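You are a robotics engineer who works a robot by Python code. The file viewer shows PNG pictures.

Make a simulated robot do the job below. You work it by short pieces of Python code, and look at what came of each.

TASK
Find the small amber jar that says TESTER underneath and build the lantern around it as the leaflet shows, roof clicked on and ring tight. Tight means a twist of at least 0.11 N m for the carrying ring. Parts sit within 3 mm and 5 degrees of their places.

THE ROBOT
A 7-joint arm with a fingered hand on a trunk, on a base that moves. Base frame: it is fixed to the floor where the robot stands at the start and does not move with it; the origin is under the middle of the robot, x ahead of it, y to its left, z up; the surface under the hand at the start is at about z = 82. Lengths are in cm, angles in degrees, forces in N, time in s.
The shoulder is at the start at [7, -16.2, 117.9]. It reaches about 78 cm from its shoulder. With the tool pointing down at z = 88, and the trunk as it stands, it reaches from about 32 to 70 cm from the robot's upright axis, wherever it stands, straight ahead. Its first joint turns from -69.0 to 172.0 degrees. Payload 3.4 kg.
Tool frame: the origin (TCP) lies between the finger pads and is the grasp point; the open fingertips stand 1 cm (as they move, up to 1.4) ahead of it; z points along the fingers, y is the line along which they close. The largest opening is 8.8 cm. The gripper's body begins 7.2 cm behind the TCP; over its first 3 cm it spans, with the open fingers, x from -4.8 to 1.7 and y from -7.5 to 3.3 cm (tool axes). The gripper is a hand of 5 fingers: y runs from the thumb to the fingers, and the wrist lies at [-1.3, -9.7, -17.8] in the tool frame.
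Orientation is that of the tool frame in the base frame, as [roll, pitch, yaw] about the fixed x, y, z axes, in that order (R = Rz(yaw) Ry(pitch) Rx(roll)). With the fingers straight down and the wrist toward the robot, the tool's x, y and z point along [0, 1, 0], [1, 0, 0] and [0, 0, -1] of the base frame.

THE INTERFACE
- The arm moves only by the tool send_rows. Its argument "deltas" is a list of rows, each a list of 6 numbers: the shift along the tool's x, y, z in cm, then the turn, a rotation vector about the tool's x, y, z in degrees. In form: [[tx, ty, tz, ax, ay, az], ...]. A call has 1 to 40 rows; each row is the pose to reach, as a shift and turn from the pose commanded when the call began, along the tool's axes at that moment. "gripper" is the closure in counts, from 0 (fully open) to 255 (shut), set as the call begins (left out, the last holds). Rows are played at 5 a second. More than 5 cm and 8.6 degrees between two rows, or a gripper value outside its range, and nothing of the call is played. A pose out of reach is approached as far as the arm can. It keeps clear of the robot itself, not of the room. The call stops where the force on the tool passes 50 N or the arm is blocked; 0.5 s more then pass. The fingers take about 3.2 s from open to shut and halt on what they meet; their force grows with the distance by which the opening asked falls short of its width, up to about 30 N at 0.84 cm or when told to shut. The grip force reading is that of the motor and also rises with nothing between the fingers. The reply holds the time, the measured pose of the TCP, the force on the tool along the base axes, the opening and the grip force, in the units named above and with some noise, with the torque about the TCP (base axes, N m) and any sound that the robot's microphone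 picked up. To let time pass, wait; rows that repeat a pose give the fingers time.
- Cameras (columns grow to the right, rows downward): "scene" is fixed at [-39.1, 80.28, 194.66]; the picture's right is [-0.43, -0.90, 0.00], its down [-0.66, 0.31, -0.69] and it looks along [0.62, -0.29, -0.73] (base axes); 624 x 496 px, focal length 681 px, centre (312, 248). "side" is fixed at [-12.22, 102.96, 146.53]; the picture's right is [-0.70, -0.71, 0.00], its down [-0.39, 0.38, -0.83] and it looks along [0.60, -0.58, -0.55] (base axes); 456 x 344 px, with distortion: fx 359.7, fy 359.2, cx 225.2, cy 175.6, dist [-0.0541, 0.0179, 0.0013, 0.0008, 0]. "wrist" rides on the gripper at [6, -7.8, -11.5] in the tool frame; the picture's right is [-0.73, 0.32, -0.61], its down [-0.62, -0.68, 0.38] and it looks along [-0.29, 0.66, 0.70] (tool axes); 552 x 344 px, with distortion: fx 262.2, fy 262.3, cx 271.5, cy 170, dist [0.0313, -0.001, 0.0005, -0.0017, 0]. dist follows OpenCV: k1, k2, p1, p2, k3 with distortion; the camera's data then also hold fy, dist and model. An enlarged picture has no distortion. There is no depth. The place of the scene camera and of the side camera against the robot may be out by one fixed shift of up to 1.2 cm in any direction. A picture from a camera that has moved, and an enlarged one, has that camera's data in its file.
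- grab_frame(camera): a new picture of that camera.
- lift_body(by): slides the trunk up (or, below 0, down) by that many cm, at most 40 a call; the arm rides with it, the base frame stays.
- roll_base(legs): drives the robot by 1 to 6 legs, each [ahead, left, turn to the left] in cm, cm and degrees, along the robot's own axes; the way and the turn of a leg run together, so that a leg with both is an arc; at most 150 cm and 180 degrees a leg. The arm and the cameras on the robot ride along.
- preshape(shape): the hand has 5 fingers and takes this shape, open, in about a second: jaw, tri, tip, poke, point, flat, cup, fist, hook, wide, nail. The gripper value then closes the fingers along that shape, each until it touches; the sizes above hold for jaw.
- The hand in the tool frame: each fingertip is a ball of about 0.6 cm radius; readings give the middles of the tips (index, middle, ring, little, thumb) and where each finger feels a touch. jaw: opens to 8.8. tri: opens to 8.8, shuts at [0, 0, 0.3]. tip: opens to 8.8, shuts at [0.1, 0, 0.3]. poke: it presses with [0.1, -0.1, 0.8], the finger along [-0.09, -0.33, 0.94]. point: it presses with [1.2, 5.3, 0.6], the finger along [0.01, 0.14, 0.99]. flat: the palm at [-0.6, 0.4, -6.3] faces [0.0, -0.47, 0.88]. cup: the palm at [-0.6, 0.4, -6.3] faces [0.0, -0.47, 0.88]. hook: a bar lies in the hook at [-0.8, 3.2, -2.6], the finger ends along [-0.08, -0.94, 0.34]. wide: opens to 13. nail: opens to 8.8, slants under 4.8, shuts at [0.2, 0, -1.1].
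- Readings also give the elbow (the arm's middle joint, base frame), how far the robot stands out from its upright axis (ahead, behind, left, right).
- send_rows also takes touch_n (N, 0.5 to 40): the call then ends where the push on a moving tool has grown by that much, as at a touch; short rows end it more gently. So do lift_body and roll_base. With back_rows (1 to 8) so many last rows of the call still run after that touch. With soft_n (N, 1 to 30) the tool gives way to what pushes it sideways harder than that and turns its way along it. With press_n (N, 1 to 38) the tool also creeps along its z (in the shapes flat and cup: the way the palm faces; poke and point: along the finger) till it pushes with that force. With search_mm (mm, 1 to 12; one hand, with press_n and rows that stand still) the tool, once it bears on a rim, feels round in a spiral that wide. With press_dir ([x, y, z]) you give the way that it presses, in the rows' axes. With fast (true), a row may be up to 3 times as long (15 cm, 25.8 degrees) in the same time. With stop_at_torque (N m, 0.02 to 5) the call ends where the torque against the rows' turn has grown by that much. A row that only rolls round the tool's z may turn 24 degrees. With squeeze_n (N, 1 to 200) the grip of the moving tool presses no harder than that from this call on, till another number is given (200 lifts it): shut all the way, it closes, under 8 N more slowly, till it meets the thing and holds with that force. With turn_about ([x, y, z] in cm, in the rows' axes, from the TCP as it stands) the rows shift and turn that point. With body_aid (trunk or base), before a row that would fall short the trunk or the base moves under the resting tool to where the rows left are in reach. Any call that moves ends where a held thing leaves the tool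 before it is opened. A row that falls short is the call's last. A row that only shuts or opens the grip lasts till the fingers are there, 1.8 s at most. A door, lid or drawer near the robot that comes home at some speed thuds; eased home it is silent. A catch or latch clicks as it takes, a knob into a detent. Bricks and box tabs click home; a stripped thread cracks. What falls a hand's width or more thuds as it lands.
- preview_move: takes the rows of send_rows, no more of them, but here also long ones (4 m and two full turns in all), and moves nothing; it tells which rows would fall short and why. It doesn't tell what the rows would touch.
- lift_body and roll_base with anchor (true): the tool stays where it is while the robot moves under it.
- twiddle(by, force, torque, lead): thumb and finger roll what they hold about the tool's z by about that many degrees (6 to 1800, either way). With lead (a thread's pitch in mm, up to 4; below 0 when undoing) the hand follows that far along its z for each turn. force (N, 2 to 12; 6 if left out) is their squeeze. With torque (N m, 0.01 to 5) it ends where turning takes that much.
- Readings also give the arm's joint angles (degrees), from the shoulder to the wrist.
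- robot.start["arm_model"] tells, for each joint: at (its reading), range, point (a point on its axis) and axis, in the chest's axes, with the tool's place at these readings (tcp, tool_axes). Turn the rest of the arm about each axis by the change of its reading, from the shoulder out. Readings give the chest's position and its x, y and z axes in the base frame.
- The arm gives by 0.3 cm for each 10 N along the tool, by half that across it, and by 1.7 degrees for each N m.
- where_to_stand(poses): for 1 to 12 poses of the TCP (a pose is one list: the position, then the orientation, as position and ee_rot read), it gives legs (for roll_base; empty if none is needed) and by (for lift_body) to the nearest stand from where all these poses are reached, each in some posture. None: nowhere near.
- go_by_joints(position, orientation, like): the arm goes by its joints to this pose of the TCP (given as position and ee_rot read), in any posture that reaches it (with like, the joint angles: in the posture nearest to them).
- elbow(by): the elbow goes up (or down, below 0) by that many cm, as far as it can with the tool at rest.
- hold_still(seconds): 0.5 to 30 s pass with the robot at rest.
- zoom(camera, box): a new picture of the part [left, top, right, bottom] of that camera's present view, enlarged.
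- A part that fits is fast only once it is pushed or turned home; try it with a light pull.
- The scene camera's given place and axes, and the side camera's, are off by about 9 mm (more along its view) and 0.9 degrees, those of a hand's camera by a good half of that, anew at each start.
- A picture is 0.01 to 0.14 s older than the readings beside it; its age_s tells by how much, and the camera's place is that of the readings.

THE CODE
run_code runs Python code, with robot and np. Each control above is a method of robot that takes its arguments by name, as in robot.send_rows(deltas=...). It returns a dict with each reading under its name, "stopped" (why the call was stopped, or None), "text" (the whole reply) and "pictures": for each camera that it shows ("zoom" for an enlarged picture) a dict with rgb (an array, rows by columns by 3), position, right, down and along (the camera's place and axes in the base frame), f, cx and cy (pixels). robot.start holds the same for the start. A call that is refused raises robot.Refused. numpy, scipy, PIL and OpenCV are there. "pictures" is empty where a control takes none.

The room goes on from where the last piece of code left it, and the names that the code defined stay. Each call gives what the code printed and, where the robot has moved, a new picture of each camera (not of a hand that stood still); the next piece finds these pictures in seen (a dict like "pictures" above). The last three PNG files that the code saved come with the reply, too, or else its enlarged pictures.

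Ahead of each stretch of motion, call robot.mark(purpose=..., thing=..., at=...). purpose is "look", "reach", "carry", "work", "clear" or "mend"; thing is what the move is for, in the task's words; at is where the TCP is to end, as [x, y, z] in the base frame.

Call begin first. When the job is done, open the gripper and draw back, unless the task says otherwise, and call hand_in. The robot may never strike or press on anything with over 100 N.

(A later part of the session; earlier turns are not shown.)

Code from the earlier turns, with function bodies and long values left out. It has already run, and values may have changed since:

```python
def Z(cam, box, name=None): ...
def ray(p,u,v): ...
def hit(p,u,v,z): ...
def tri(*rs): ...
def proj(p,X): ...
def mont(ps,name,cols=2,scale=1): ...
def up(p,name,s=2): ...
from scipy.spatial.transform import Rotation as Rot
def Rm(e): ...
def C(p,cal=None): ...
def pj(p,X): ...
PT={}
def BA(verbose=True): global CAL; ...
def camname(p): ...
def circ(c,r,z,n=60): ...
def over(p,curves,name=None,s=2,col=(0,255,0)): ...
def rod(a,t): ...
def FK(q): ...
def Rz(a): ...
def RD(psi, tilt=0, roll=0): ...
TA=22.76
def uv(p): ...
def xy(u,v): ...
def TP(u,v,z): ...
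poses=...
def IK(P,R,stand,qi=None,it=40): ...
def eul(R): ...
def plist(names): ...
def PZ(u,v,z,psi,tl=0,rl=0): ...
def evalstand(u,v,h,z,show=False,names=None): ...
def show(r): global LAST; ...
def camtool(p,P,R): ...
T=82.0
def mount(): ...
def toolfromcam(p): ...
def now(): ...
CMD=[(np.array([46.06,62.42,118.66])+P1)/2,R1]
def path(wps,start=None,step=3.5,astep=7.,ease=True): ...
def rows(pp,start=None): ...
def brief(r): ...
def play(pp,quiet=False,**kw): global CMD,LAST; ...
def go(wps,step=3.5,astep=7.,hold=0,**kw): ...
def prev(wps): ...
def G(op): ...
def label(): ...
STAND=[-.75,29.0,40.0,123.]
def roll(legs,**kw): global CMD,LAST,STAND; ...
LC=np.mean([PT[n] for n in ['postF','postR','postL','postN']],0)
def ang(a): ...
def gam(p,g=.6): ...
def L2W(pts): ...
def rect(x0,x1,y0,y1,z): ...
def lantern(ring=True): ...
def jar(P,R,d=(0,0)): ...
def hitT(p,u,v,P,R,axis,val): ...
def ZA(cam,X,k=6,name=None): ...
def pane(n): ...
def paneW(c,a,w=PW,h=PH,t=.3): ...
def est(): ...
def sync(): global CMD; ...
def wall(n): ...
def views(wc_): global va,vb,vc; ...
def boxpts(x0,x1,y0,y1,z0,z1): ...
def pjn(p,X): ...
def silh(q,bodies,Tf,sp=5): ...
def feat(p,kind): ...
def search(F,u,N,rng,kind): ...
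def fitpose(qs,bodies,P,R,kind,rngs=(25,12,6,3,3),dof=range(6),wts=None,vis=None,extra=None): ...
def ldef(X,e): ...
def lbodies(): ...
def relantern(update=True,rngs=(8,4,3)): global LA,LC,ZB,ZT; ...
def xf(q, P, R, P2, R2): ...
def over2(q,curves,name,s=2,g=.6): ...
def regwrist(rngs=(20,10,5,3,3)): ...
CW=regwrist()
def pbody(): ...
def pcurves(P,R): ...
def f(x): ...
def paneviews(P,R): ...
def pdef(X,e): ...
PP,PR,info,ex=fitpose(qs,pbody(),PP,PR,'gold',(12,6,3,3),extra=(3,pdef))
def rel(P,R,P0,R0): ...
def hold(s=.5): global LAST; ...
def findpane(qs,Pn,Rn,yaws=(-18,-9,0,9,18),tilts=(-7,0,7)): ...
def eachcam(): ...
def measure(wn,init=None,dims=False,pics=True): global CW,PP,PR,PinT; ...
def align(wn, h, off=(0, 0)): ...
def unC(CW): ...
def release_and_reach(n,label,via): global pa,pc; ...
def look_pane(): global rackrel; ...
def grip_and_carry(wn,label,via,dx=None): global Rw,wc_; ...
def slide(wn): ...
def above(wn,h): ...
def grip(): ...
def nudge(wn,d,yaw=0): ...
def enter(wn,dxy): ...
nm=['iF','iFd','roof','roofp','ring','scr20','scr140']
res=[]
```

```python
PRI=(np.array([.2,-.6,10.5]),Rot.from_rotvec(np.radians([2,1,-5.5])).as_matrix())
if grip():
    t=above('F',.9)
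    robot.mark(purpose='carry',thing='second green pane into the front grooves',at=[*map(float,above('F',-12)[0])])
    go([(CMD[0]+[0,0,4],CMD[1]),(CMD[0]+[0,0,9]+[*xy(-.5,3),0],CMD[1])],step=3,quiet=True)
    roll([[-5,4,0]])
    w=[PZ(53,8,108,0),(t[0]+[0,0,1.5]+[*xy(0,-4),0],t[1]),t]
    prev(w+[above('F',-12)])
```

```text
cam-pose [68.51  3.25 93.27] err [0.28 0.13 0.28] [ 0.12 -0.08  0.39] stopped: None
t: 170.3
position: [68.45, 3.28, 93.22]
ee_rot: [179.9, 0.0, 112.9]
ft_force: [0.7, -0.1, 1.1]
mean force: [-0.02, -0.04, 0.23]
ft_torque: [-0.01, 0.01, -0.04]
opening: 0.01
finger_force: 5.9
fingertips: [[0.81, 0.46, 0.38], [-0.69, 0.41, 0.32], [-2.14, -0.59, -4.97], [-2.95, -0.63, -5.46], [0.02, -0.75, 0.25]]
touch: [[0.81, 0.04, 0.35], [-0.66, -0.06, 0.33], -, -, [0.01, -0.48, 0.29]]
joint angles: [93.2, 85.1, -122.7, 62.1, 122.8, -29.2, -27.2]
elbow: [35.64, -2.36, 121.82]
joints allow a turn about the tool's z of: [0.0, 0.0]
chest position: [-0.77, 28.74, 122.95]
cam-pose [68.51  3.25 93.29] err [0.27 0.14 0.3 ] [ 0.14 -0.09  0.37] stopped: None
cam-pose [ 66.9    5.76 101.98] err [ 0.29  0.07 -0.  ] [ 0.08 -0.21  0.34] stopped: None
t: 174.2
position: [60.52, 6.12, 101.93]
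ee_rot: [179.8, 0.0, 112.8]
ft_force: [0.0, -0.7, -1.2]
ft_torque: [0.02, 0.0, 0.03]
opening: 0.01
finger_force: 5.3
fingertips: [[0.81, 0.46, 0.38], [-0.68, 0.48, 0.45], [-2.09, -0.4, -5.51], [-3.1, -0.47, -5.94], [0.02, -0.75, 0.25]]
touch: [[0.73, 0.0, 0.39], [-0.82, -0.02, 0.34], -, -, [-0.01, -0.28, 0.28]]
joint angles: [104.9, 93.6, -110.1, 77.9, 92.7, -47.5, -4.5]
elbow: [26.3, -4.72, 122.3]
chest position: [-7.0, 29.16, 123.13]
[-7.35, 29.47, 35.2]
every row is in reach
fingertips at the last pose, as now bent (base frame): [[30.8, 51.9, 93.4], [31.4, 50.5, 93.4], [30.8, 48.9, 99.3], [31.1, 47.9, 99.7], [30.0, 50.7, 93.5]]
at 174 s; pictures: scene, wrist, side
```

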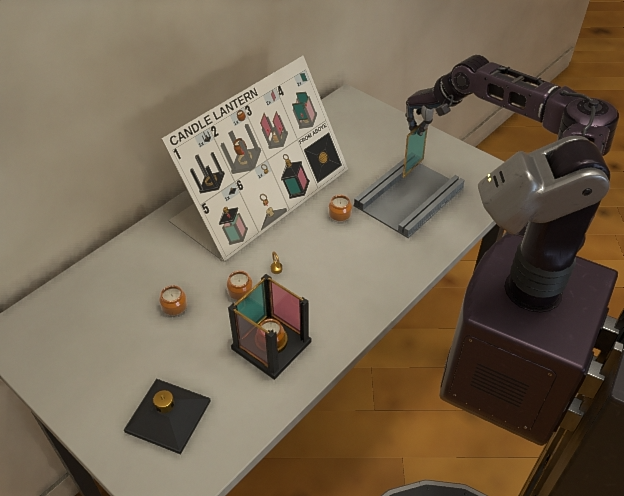

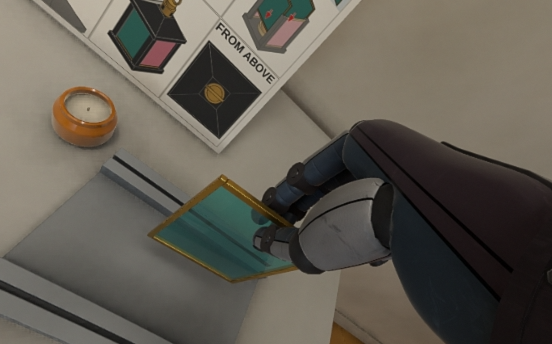

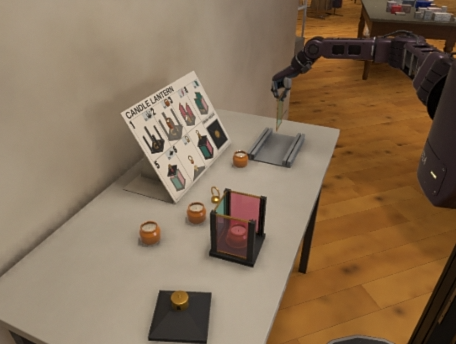

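```python
Pn,Rn=now(); P,R,info=findpane([C(ZA('wrist',Pn+Rn@[0,0,4.5],1.7))],Pn,Rn); print(rel(P,R,Pn,Rn),info)
PRI=(Rn.T@(P-Pn)+[0,0,.08],Rn.T@R); t=above('F',.8)
w=[PZ(53,8,108,0),(t[0]+[0,0,1.5]+[*xy(0,-4),0],t[1]),t]
r=go(w,step=3,astep=6.5); measure('F',PRI)
```

```text
(array([ 0.02, -0.52, 10.63]), array([ 1.61, -0.26, -2.67])) [(118, 0.06)]
t: 178.4
position: [30.6, 51.09, 106.68]
ee_rot: [178.5, -0.2, 113.1]
ft_force: [1.2, 0.2, -1.4]
ft_torque: [0.0, 0.0, 0.0]
opening: 0.01
finger_force: 5.5
fingertips: [[0.81, 0.46, 0.38], [-0.68, 0.48, 0.45], [-2.09, -0.4, -5.51], [-3.1, -0.47, -5.94], [-0.01, -0.8, 0.18]]
touch: [[0.84, 0.01, 0.39], [-0.73, -0.01, 0.25], -, -, [-0.03, -0.27, 0.29]]
joint angles: [125.1, 21.0, -125.2, 131.0, 65.8, -72.0, 125.3]
elbow: [33.71, 27.76, 138.98]
joints allow a turn about the tool's z of: [100.0, -60.0]
chest position: [-7.2, 29.38, 123.22]
cam-pose [ 30.67  51.1  106.65] err [-0.06  0.2  -0.23] [-0.05  0.08 -0.01] stopped: None
wrist sees lantern off by [-0.02  0.06 -0.07] [-0.18 -0.09 -0.16] [(73, 0.27), (90, 0.07), (19, 0.56), (116, 0.17)]
wrist only [-0.1  -0.64 -0.72] [ 4.04 -1.26  1.25] [(103, 0.23), (79, 0.14), (134, 0.2), (65, 0.09)]
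all [-0.11 -0.63 -0.71] [ 4.02 -1.27  1.3 ] [(104, 0.25), (107, 0.44), (74, 1.17), (78, 0.1), (132, 0.36), (65, 0.1)]
fixed [ 0.08 -0.63 -0.79] [ 3.69 -1.44  1.15] [(107, 0.27), (153, 0.11)]
in tool [-0.33 -1.15 10.56] [ 5.5  -1.62 -1.38]
at 178 s; pictures: scene, wrist, side, a.png
```

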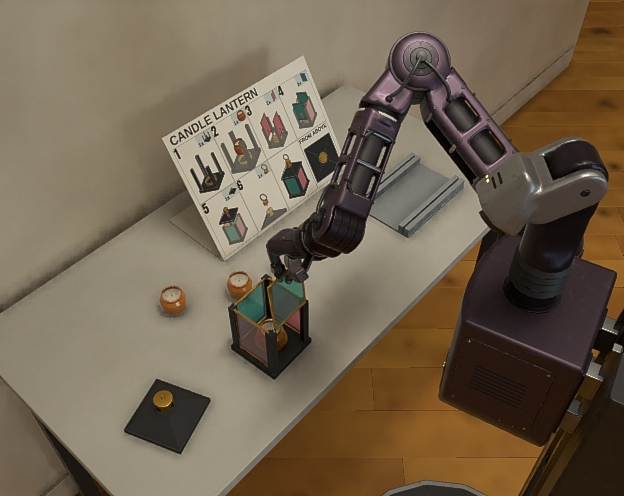

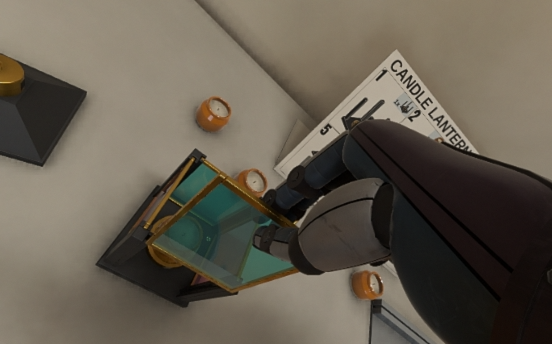

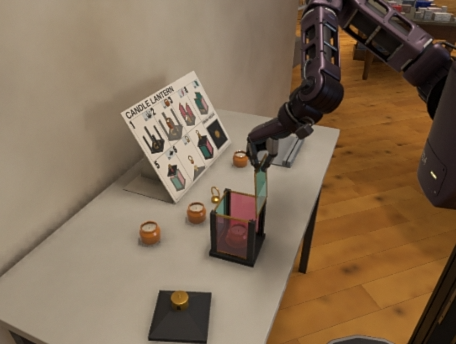

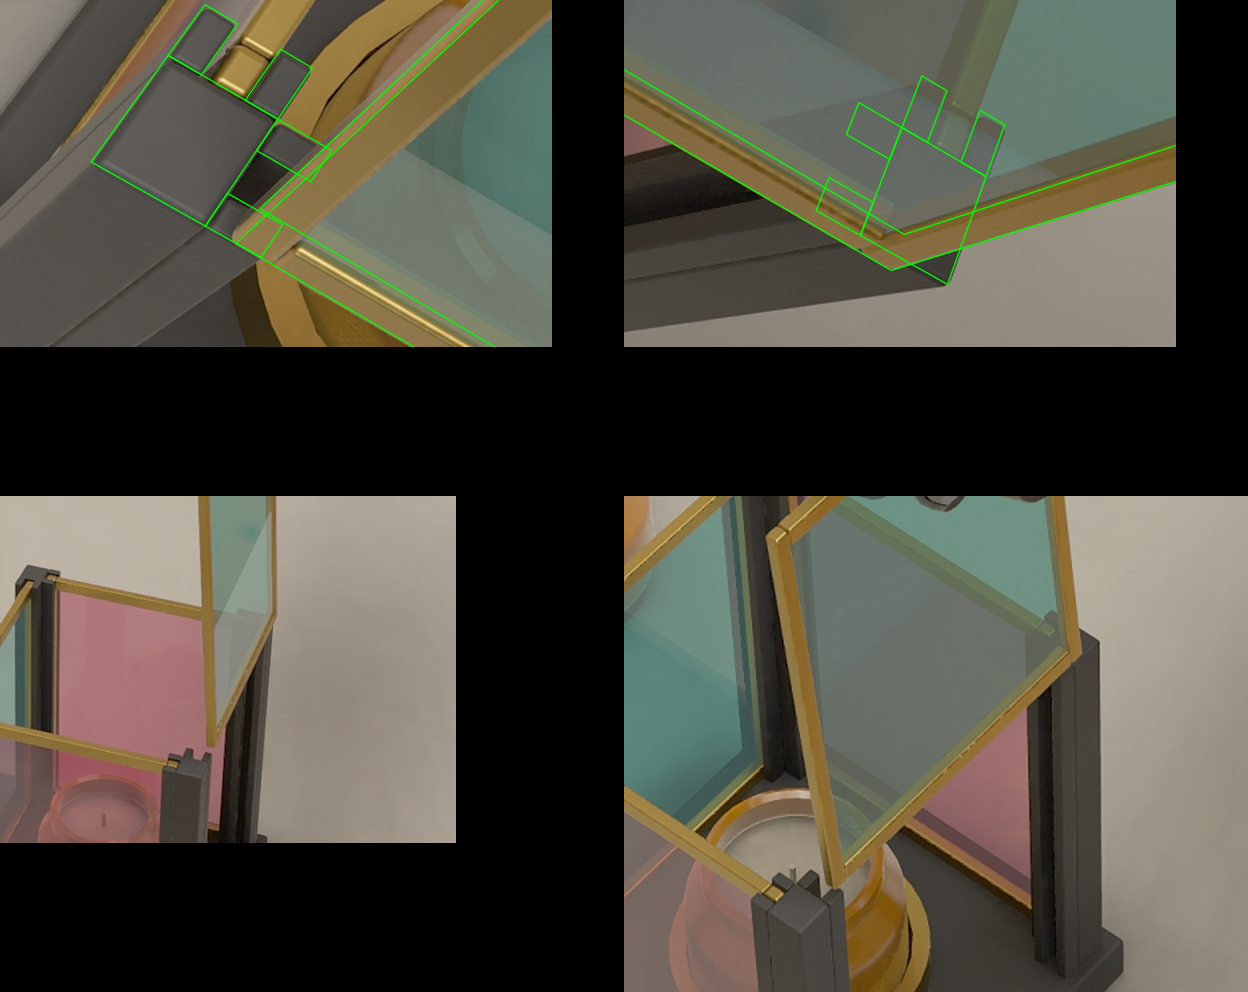

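```python
t_=align('F',.3,(-.03,0)); print(rows([t_])); prev([t_,align('F',-12.2)])
go([t_],step=.5,astep=2,quiet=True)
measure('F',PinT)
```

```text
[[-0.1538810566014376, -0.12124077239324701, 0.3659632785138853, -3.953907053952713, 1.4736588943386058, -1.2987856842914944]]
every row is in reach
fingertips at the last pose, as now bent (base frame): [[30.8, 51.7, 93.6], [31.5, 50.4, 93.6], [30.8, 48.4, 99.3], [31.1, 47.4, 99.7], [30.0, 50.5, 93.7]]
cam-pose [ 30.65  51.02 106.54] err [-0.04  0.31  0.04] [-0.14 -0.19 -0.13] stopped: None
wrist sees lantern off by [-0.03  0.15  0.03] [-0.1   0.01 -0.1 ] [(107, 0.23), (96, 0.07), (17, 0.51), (126, 0.19)]
wrist only [-0.09  0.09 -0.48] [-0.46 -0.49  0.14] [(112, 0.27), (57, 0.08), (121, 0.15), (90, 0.1)]
all [-0.09  0.09 -0.48] [-0.46 -0.48  0.13] [(112, 0.25), (101, 0.26), (138, 0.7), (58, 0.11), (121, 0.13), (90, 0.11)]
fixed [ 0.06  0.04 -0.56] [-0.45 -0.59  0.04] [(101, 0.21), (140, 0.09)]
in tool [-0.44 -1.17 10.64] [ 5.25 -1.89 -1.37]
at 179 s; pictures: scene, wrist, side, a.png
```

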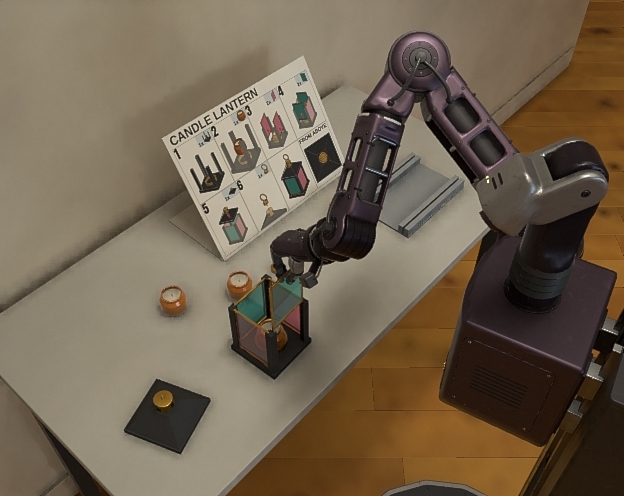

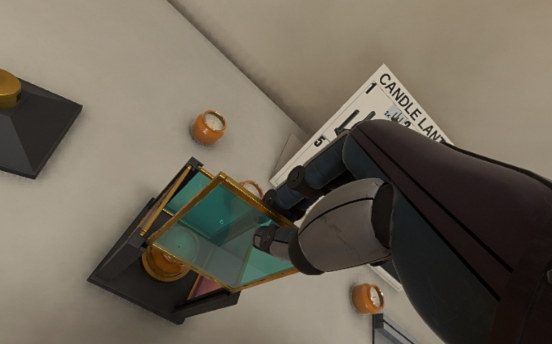

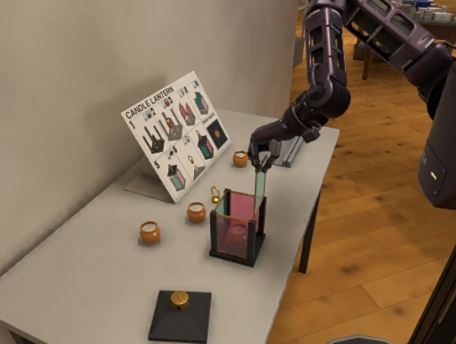

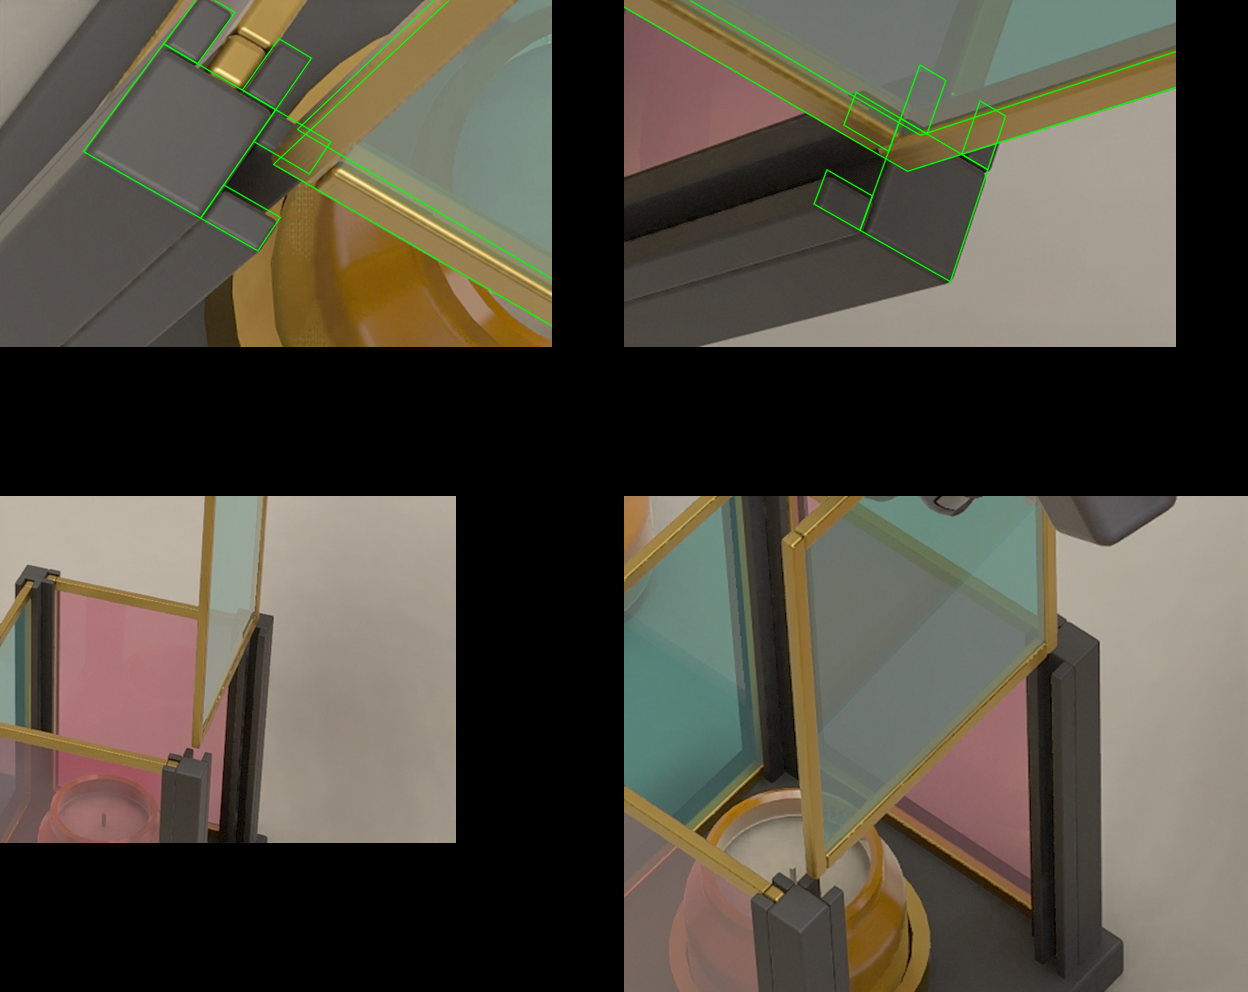

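```python
go([nudge('F',[.07,-.08,.3],0)],step=.5,astep=2,quiet=True)
measure('F',PinT)
d,a=rel(PP,PR,*wall('F'))
if np.abs(d[:2]).max()<.13 and abs(a[2])<.6:
    if enter('F',(-d[0]-.02,-d[1]+.01)): slide('F')
```

```text
cam-pose [ 30.56  50.74 106.05] err [-0.02  0.   -0.15] [-0.27 -0.2  -0.29] stopped: None
wrist sees lantern off by [-0.04 -0.08 -0.21] [-0.17  0.09 -0.21] [(116, 0.21), (94, 0.05), (19, 0.51), (123, 0.18)]
wrist only [-0.13 -0.   -0.22] [-0.5  -0.46  0.2 ] [(106, 0.3), (51, 0.1), (125, 0.16), (89, 0.11)]
all [-0.14  0.01 -0.19] [-0.45 -0.47  0.32] [(106, 0.25), (102, 0.45), (137, 0.95), (51, 0.08), (123, 0.15), (88, 0.09)]
fixed [-0.06 -0.01 -0.19] [-0.35 -0.51  0.16] [(100, 0.38), (141, 0.12)]
in tool [-0.24 -1.03 10.46] [ 5.21 -1.75 -1.34]
at 180 s; pictures: scene, wrist, side, a.png
```

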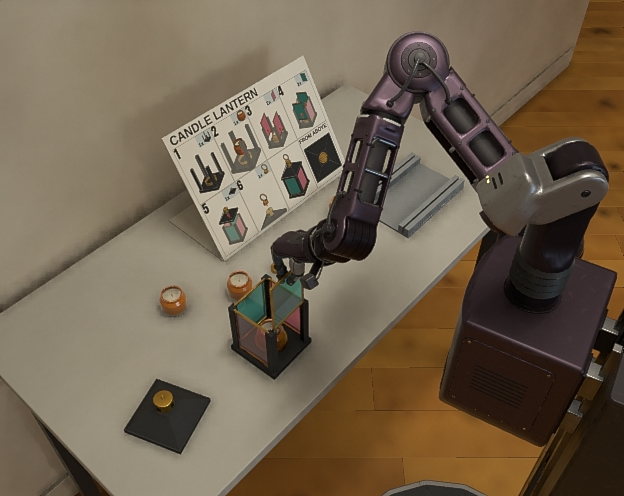

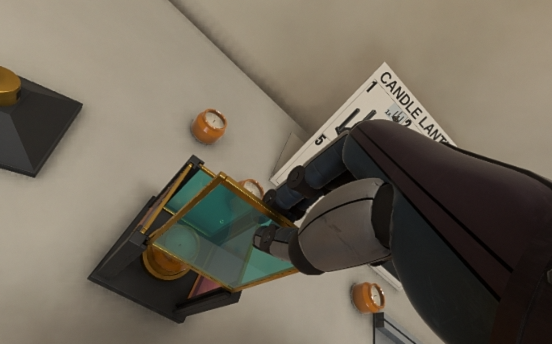

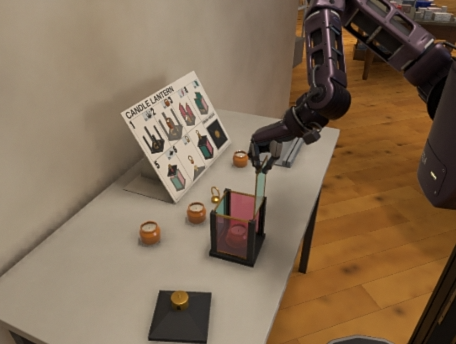

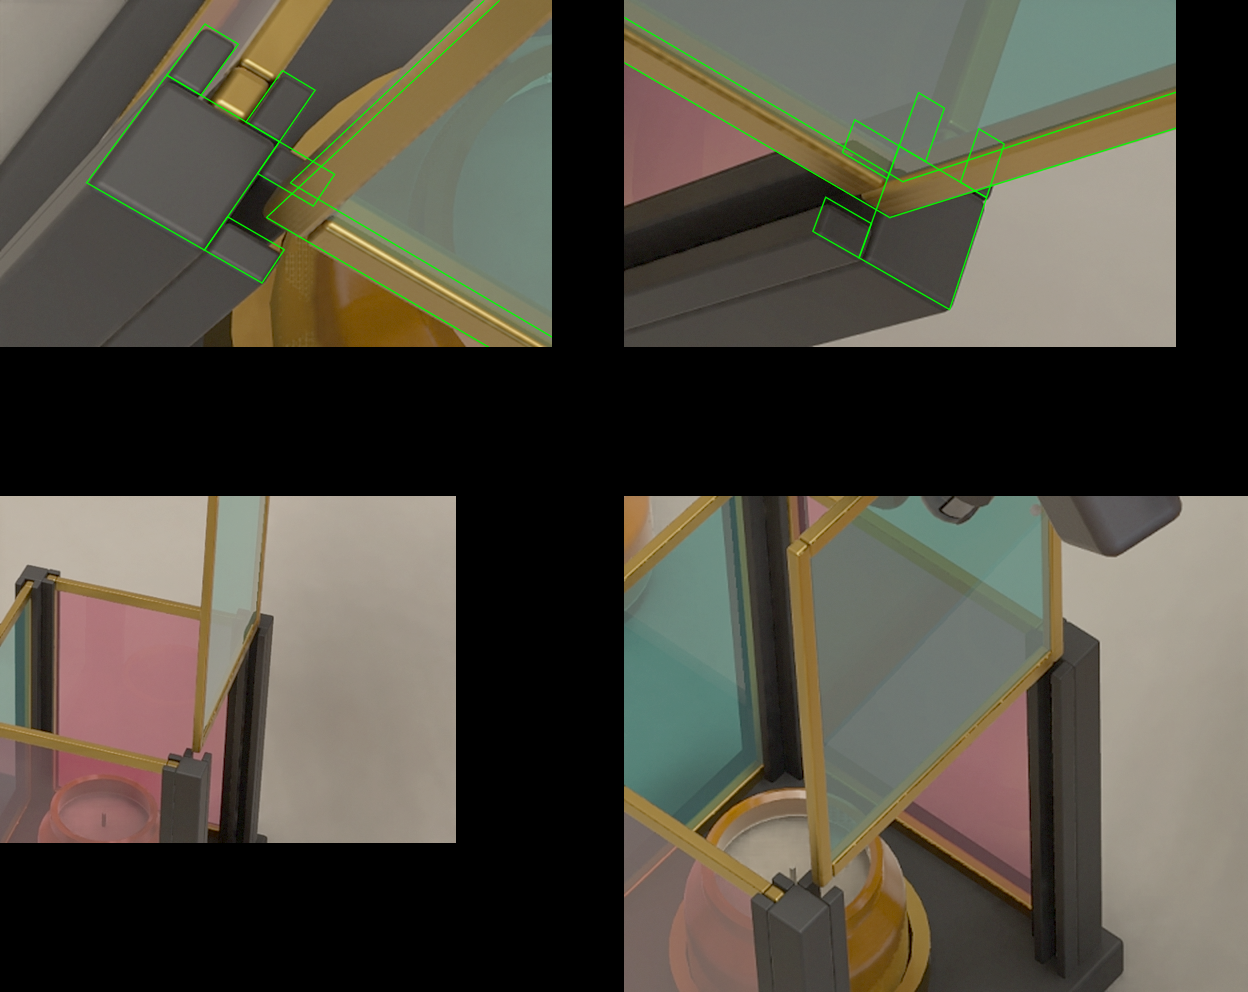

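```python
if enter('F',(.15,0)): slide('F')
```

```text
cam-pose [ 30.47  50.93 104.57] err [-0.04  0.05  0.06] [-0.15 -0.15 -0.23] stopped: None
wrist sees lantern off by [-0.   -0.04  0.05] [-0.09  0.05 -0.16] [(113, 0.23), (94, 0.05), (17, 0.63), (131, 0.22)]
wrist only [ 0.01 -0.13  1.35] [ 0.73 -0.69  0.39] [(86, 0.46), (37, 0.07), (96, 0.51), (85, 0.38)]
all [ 0.01 -0.12  1.37] [ 0.77 -0.68  0.41] [(86, 0.48), (66, 1.15), (85, 0.64), (39, 0.09), (97, 0.57), (85, 0.36)]
fixed [ 0.08 -0.06  1.53] [-0.37 -1.07  0.1 ] [(86, 0.08), (112, 0.1)]
in tool [-0.32 -1.17 10.51] [ 6.43 -2.12 -1.19]
cam-pose [30.59 50.9  94.46] err [ 0.06  0.14 -0.11] [-0.18 -0.02 -0.05] stopped: None
t: 187.5
position: [30.66, 50.96, 94.03]
ee_rot: [173.7, -2.1, 114.8]
ft_force: [-0.6, -0.6, -0.3]
ft_torque: [-0.06, 0.01, -0.01]
opening: 0.01
finger_force: 5.4
fingertips: [[0.81, 0.46, 0.38], [-0.68, 0.48, 0.45], [-2.09, -0.4, -5.51], [-3.1, -0.47, -5.94], [-0.01, -0.8, 0.18]]
touch: [[0.87, 0.07, 0.28], [-0.76, -0.01, 0.32], -, -, [0.03, -0.32, 0.28]]
joint angles: [106.2, 13.4, -138.6, 128.8, 36.7, -76.3, 145.2]
elbow: [35.52, 33.08, 129.48]
joints allow a turn about the tool's z of: [40.0, -80.0]
chest position: [-7.13, 29.5, 123.04]
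stopped in row 4: the force on the tool changed by as much as was asked; the commanded pose now lies on the row's line, as far along as the tool got
cam-pose [30.66 50.77 94.11] err [0.13 0.01 0.58] [-0.28  0.02 -0.14] stopped: stopped in row 4: the force on the tool changed by as much as was asked; the commanded pose now lies on the row's line, as far along as the tool got
depth 11.79608560684457
lantern [34.79 52.96 95.39] 25.896480650944017 [(197, 0.38), (198, 0.44)] shift [-0.01  0.    0.03] 0.15104217154638278
at 188 s; pictures: scene, wrist, side, a.png
```

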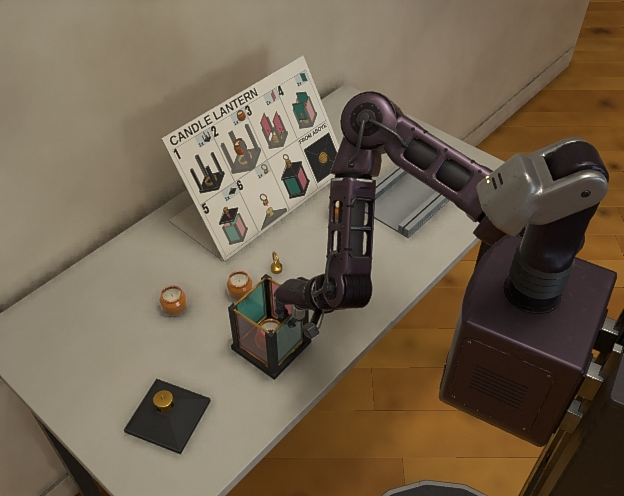

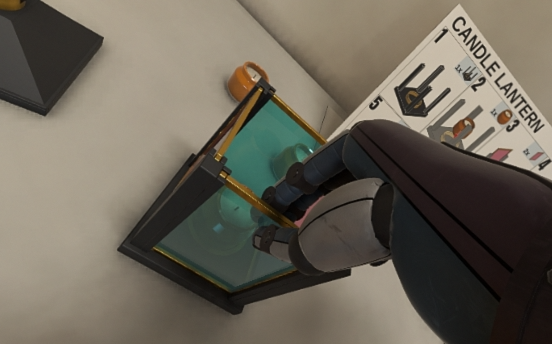

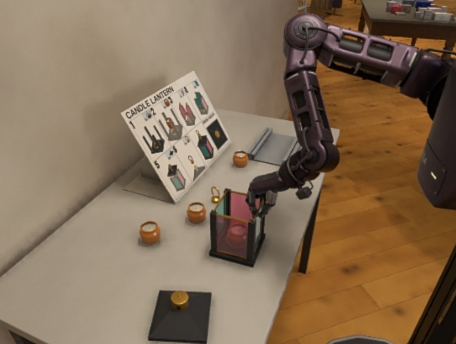

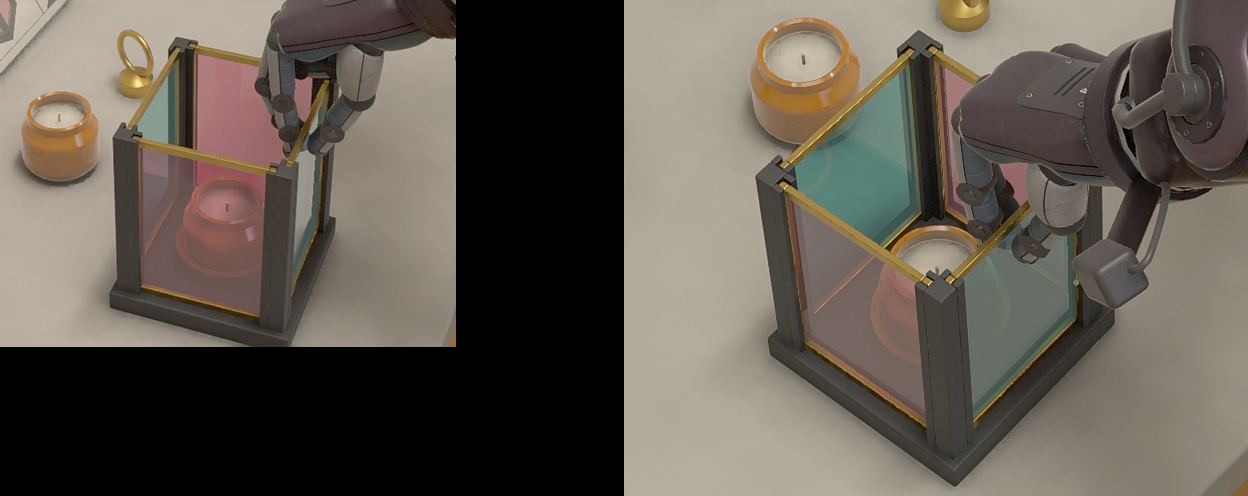

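```python
RC=np.mean([PT[n] for n in ['r1','r2','r3','r4']],0); RA=ang(PT['r1']-PT['r2']); print(RC,RA,PT['stud'])
RH,RS=5.75,.8
def rbody(): return [boxpts(-RH,RH,-RH,RH,0,RS),np.concatenate([boxpts(-5.55,5.55,-5.55,5.55,RS,RS)[::2],boxpts(-1.9,1.9,-1.9,1.9,4.15,4.15)[::2]])]   # origin: middle of the skirt's lower rim, z up
qs=[C(ZA('side',RC+[0,0,1],5)),C(ZA('scene',RC+[0,0,1],5.5))]
P,R,info,ex=fitpose(qs,rbody(),np.array([*RC[:2],T+.05]),Rz(RA),'dark',(6,3,3),dof=(0,1,2,5),extra=(2,lambda X,e:X*[1+e[0]/RH,1+e[0]/RH,1+e[1]/RS])); print(P,eul(R),info,ex)
RF=(P,R); RA=eul(R)[2]
def chim(P,R): return [circ([0,0],1.7,z)@R.T+P for z in (4.15,6.35)]+[circ([0,0],.3,7.15)@R.T+P]
def rcurves(P,R): return [np.array(rect(-RH,RH,-RH,RH,z))@R.T+P for z in (0,RS)]+[np.array(rect(-1.9,1.9,-1.9,1.9,4.15))@R.T+P]+chim(P,R)
mont([over2(q,rcurves(P,R),None,1) for q in qs],'b.png')
robot.mark(purpose='clear',thing='pane in its grooves',at=[*map(float,CMD[0]+[0,0,4])])
play([tuple(CMD)],gripper=G(2.2),quiet=True); sync()
GRF=[np.array([*P[:2],87.65]),RD(TA+65)]
go([(CMD[0]+[0,0,3.5],CMD[1])],quiet=True)
robot.mark(purpose='reach',thing='roof by its chimney',at=[*map(float,GRF[0])])
w=[PZ(50,44,100,22),PZ(54.5,56,97,55),(GRF[0]+[0,0,4],GRF[1])]
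prev(w+[tuple(GRF)])
r=go(w,gripper=G(5.3))
q=C(ZA('wrist',RC+[0,0,2],1.7)); P2,R2,info=fitpose([q],rbody(),P,R,'dark',(10,5,3,3),dof=(0,1,2,5)); Pn,Rn=now(); print(P2-P,info,rel(P2,R2,Pn,Rn)[0])
over2(q,rcurves(P2,R2),'a.png')
mont([over2(C(ZA('side',[*LC[:2],94],6)),[],None,1),over2(C(ZA('scene',[*LC[:2],94],6)),[],None,1)],'c.png')
```

```text
[28.5  76.14 83.05] 43.127206106784996 [28.47 76.18 89.31]
[28.46 76.2  82.11] [ 0.   0.  42.8] [(197, 0.08), (269, 0.07)] [-0.02  0.27]
cam-pose [30.69 50.77 94.06] err [ 0.03  0.01 -0.05] [ 0.02 -0.01  0.  ] stopped: None
cam-pose [30.49 50.89 97.39] err [-0.2   0.02 -0.13] [ 0.1   0.07 -0.02] stopped: None
every row is in reach
fingertips at the last pose, as now bent (base frame): [[27.6, 77.9, 87.3], [29.1, 77.8, 87.3], [30.3, 75.5, 92.3], [31.2, 75.3, 92.9], [28.2, 74.4, 87.4]]
t: 192.8
position: [28.15, 76.21, 91.72]
ee_rot: [180.0, -0.1, 177.8]
ft_force: [-0.1, 0.7, 0.4]
ft_torque: [0.01, -0.01, -0.02]
opening: 5.33
finger_force: 0.0
fingertips: [[0.67, 3.35, 0.37], [-0.77, 3.28, 0.39], [-2.13, -0.66, -4.58], [-3.05, -0.68, -5.13], [-0.02, -3.35, 0.33]]
joint angles: [82.4, -4.0, -108.8, 58.1, 82.3, -34.4, 17.1]
elbow: [29.82, 41.98, 118.29]
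joints allow a turn about the tool's z of: [70.0, 0.0]
chest position: [-7.11, 29.57, 122.96]
cam-pose [28.34 76.38 91.77] err [-0.12  0.18  0.12] [ 0.02  0.06 -0.  ] stopped: None
[ 0.05 -0.01  0.26] [(145, 0.09)] [-0.19 -0.19  9.4 ]
at 193 s; pictures: scene, wrist, side, b.png, a.png, c.png
```

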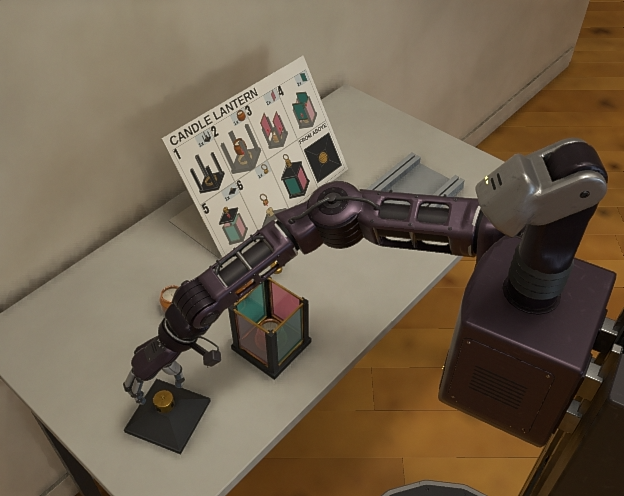

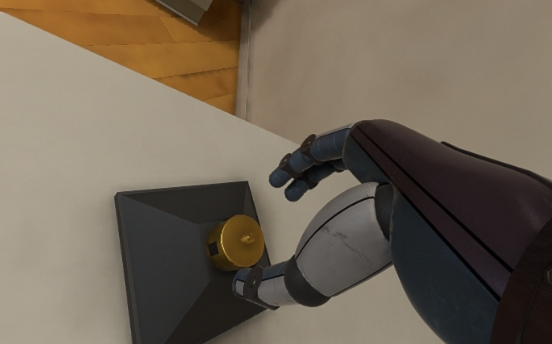

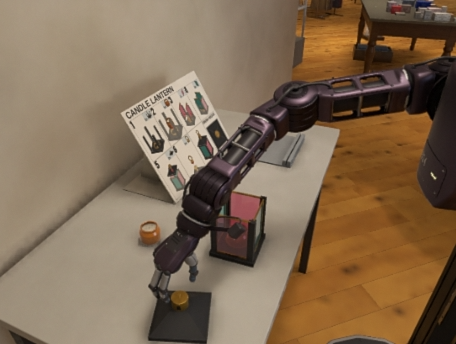

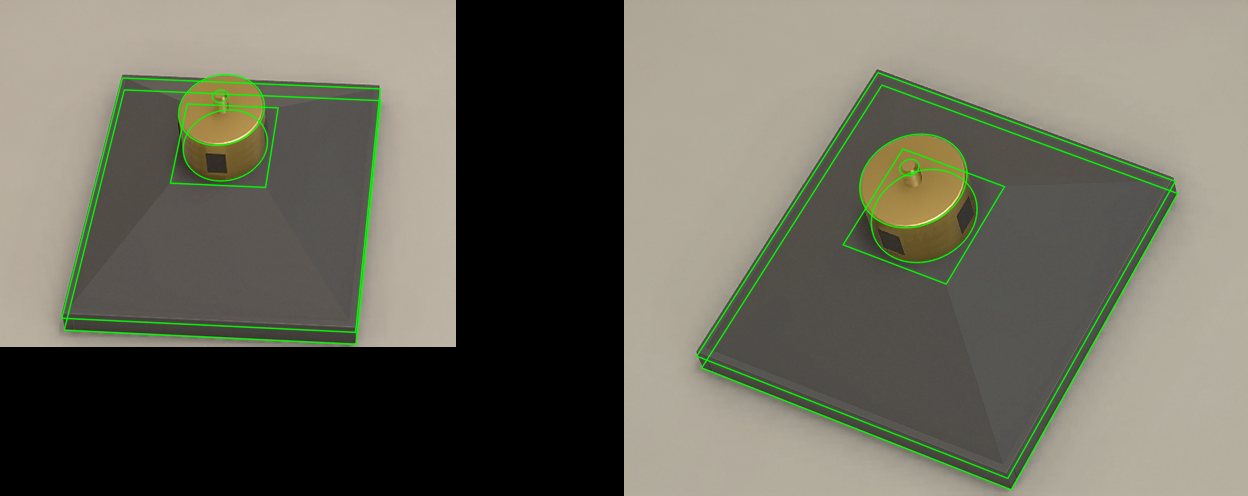

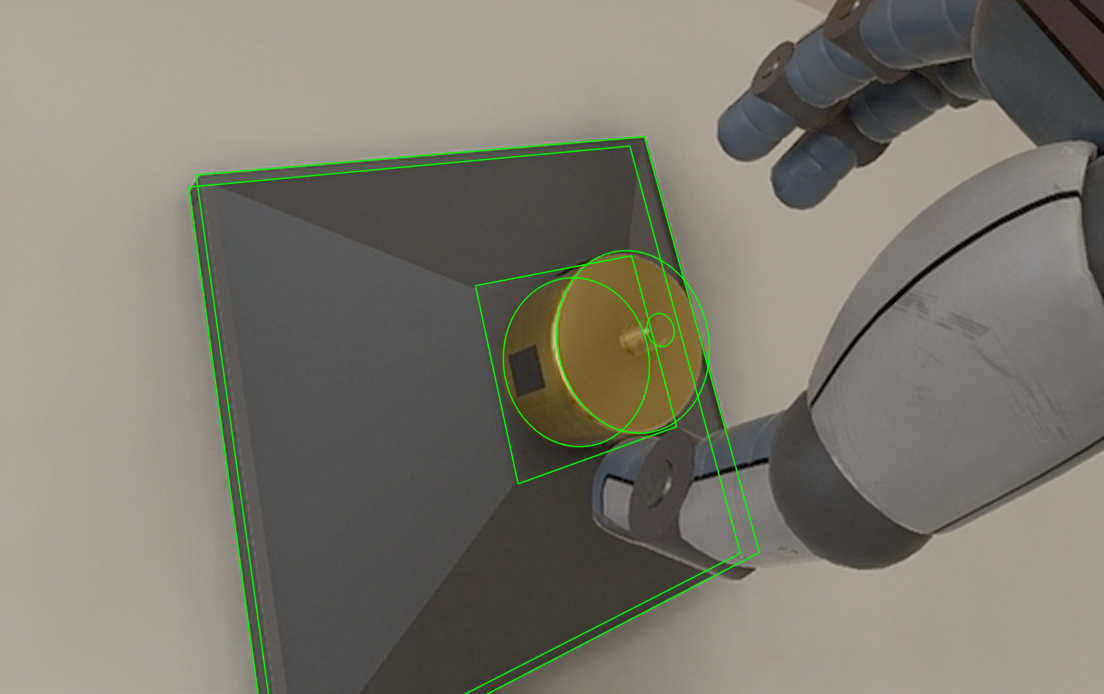

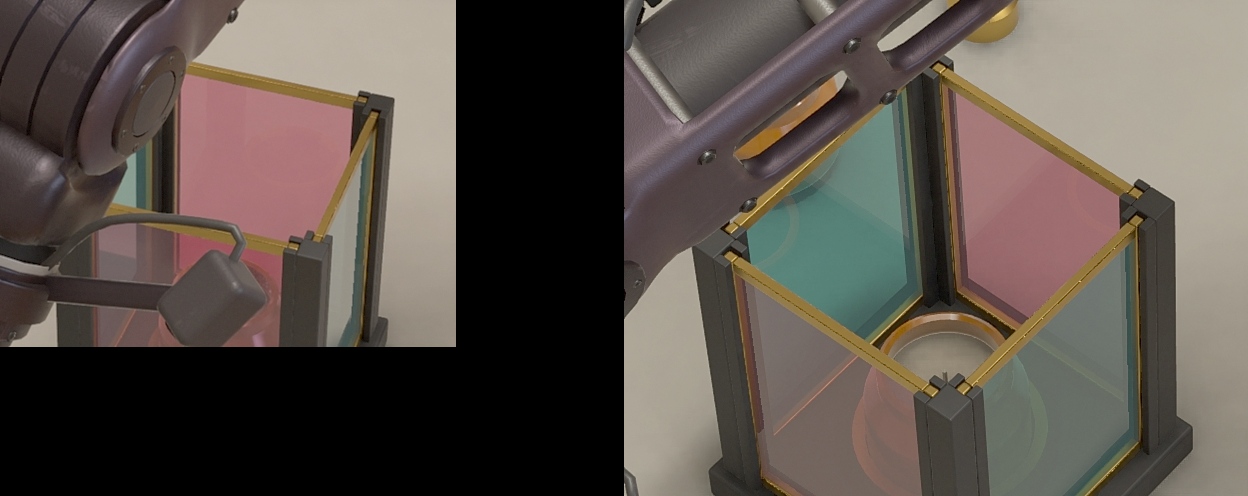

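```python
RH,RS=5.73,1.02
def rbody(): return [boxpts(-RH,RH,-RH,RH,0,RS),np.concatenate([boxpts(-5.4,5.4,-5.4,5.4,RS,RS)[::2],boxpts(-1.9,1.9,-1.9,1.9,4.2,4.2)[::2]])]
P2,R2,info=fitpose([q],rbody(),*RF,'dark',(10,5,3,3),dof=(0,1,2,5)); d=rel(P2,R2,Pn,Rn)[0]; print(P2-RF[0],info,d)
go([(CMD[0]+CMD[1]@[d[0]+.05,d[1],d[2]-5.6],CMD[1])],step=2,quiet=True)
r=play([tuple(CMD)],gripper=255,squeeze_n=14)
def roof_in_tool(P,R,rngs=(10,5,3,3)):
    Pn,Rn=now(); q=C(ZA('wrist',P+[0,0,1],1.6)); P2,R2,info=fitpose([q],rbody(),P,R,'dark',rngs); print('roof',P2,eul(R2),info,'in tool',Rn.T@(P2-Pn))
    over2(q,rcurves(P2,R2),'a.png'); return Rn.T@(P2-Pn),Rn.T@R2
RinT=roof_in_tool(P2,R2)
```

```text
[ 0.06 -0.    0.08] [(145, 0.07)] [-0.2  -0.18  9.58]
cam-pose [28.19 76.04 87.81] err [-0.41  0.02  0.14] [0.07 0.08 0.06] stopped: None
t: 195.5
position: [28.46, 75.99, 87.77]
ee_rot: [180.0, -0.1, 177.8]
ft_force: [-0.7, 0.8, -0.3]
mean force: [-0.14, 0.35, 0.0]
ft_torque: [0.0, 0.03, 0.0]
opening: 2.54
finger_force: 10.4
fingertips: [[0.76, 1.81, 0.38], [-0.77, 1.95, 0.32], [-2.06, -0.6, -4.92], [-3.03, -0.68, -5.45], [0.02, -2.2, 0.28]]
touch: [[0.49, 1.46, 0.46], [-0.72, 1.58, 0.33], -, -, [0.02, -1.66, 0.33]]
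joint angles: [74.1, -4.4, -102.4, 53.4, 75.3, -35.3, 13.0]
elbow: [28.92, 41.17, 114.07]
joints allow a turn about the tool's z of: [70.0, 0.0]
chest position: [-7.13, 29.57, 122.95]
cam-pose [28.2  76.04 87.82] err [-0.4   0.02  0.15] [0.08 0.05 0.06] stopped: None
roof [28.4  75.94 82.19] [ 0.31  0.11 42.82] [(144, 0.04)] in tool [-0.21 -0.11  5.62]
at 195 s; pictures: scene, wrist, side, a.png
```

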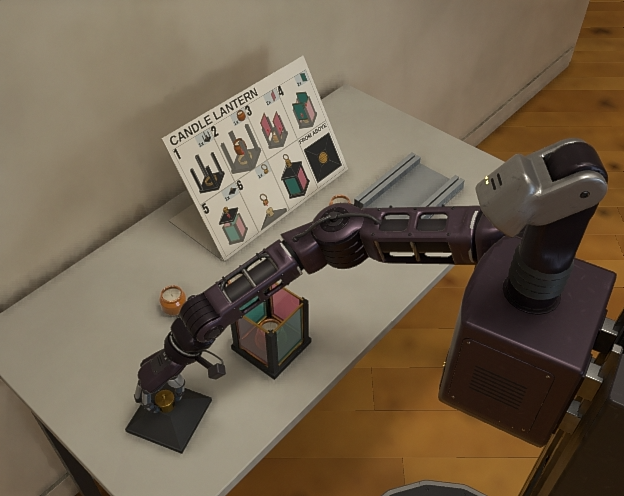

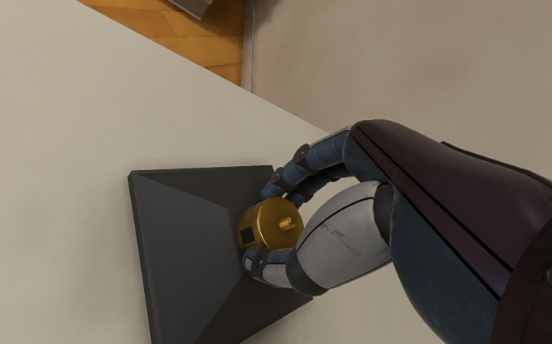

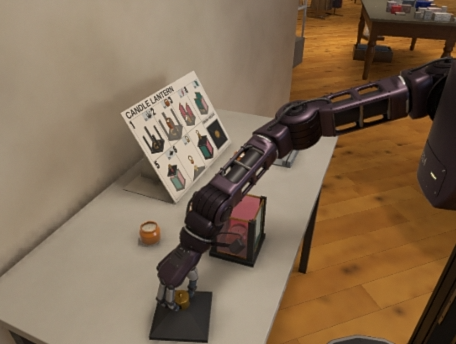

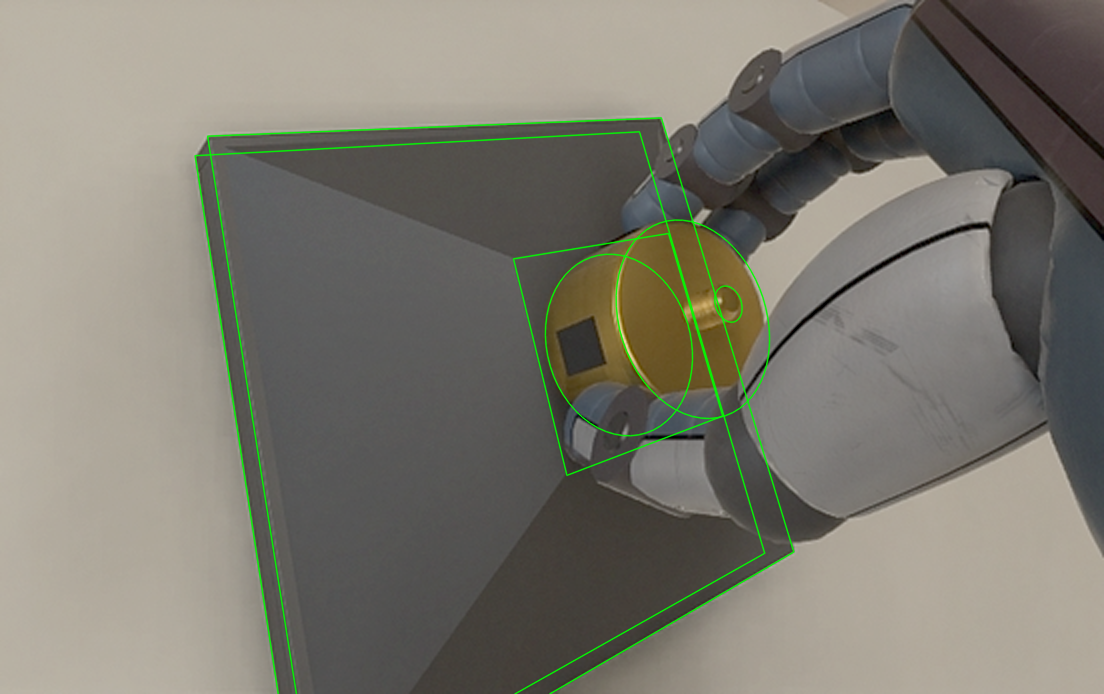

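```python
LA=25.8
def roofpose(h):
    R=Rz(LA)@RinT[1].T; return LC+[0,0,h]-R@RinT[0],R
t=roofpose(1.2); t=(t[0]+[.15,0,0],t[1])
w=[(CMD[0]+[0,0,2],CMD[1]),(CMD[0]+[0,0,12]+[*xy(0,-2),0],CMD[1]),PZ(54.5,50,104.3,58),(t[0]+[0,0,1.7]+[*xy(.3,3),0],t[1]),t]
prev(w+[roofpose(-1)])
robot.mark(purpose='carry',thing='roof onto the posts',at=[*map(float,roofpose(-.6)[0])])
r=go(w,step=2.5)
def roofmeas(rngs=(15,8,4,3,3)):
    global RP_,RR_,RinT
    Pn,Rn=now(); P,R=Pn+Rn@RinT[0],Rn@RinT[1]
    qw=C(ZA('wrist',P+[0,0,-1],1.5)); Pw,Rw_,info=fitpose([qw],rbody(),P,R,'dark',rngs); print('wrist',*rel(Pw,Rw_,LC,Rz(LA)),info,'in tool',Rn.T@(Pw-Pn))
    qs=[C(ZA('side',P,4.6)),C(ZA('scene',P,5))]
    RP_,RR_,info=fitpose(qs,rbody(),Pw,Rw_,'dark',(8,4,3,3)); print('fixed',*rel(RP_,RR_,LC,Rz(LA)),info,'in tool',Rn.T@(RP_-Pn))
    over2(qw,rcurves(Pw,Rw_)+lantern(False)[:1],'a.png'); over2(qs[0],rcurves(RP_,RR_),'b.png'); over2(qs[1],rcurves(RP_,RR_),'c.png')
roofmeas()
```

```text
every row is in reach
fingertips at the last pose, as now bent (base frame): [[34.4, 55.0, 99.6], [35.8, 54.7, 99.7], [36.1, 51.9, 105.0], [37.1, 51.5, 105.5], [33.8, 51.1, 99.7]]
t: 199.1
position: [34.58, 53.16, 102.2]
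ee_rot: [179.6, 0.1, 161.0]
ft_force: [0.1, -0.2, -1.9]
ft_torque: [0.01, 0.0, -0.05]
opening: 2.68
finger_force: 13.7
fingertips: [[0.74, 1.75, 0.3], [-0.77, 1.95, 0.32], [-2.07, -0.47, -5.51], [-3.13, -0.48, -5.93], [0.02, -2.0, 0.18]]
touch: [[0.52, 1.55, 0.32], [-0.65, 1.73, 0.31], -, -, [-0.04, -1.56, 0.19]]
joint angles: [85.2, 44.6, -90.6, 119.2, 59.0, -60.4, 46.2]
elbow: [38.65, 18.16, 120.91]
joints allow a turn about the tool's z of: [140.0, -110.0]
chest position: [-7.08, 29.56, 123.0]
cam-pose [ 34.57  53.08 102.25] err [-0.21 -0.05  0.07] [0.28 0.03 0.14] stopped: None
wrist [-0.14  0.08  1.29] [ 0.62  0.91 -1.53] [(122, 0.03)] in tool [-0.1  -0.11  5.61]
fixed [-0.02  0.06  1.22] [ 0.43  0.67 -1.41] [(104, 0.11), (176, 0.11)] in tool [-0.19 -0.04  5.67]
at 199 s; pictures: scene, wrist, side, a.png, b.png, c.png
```

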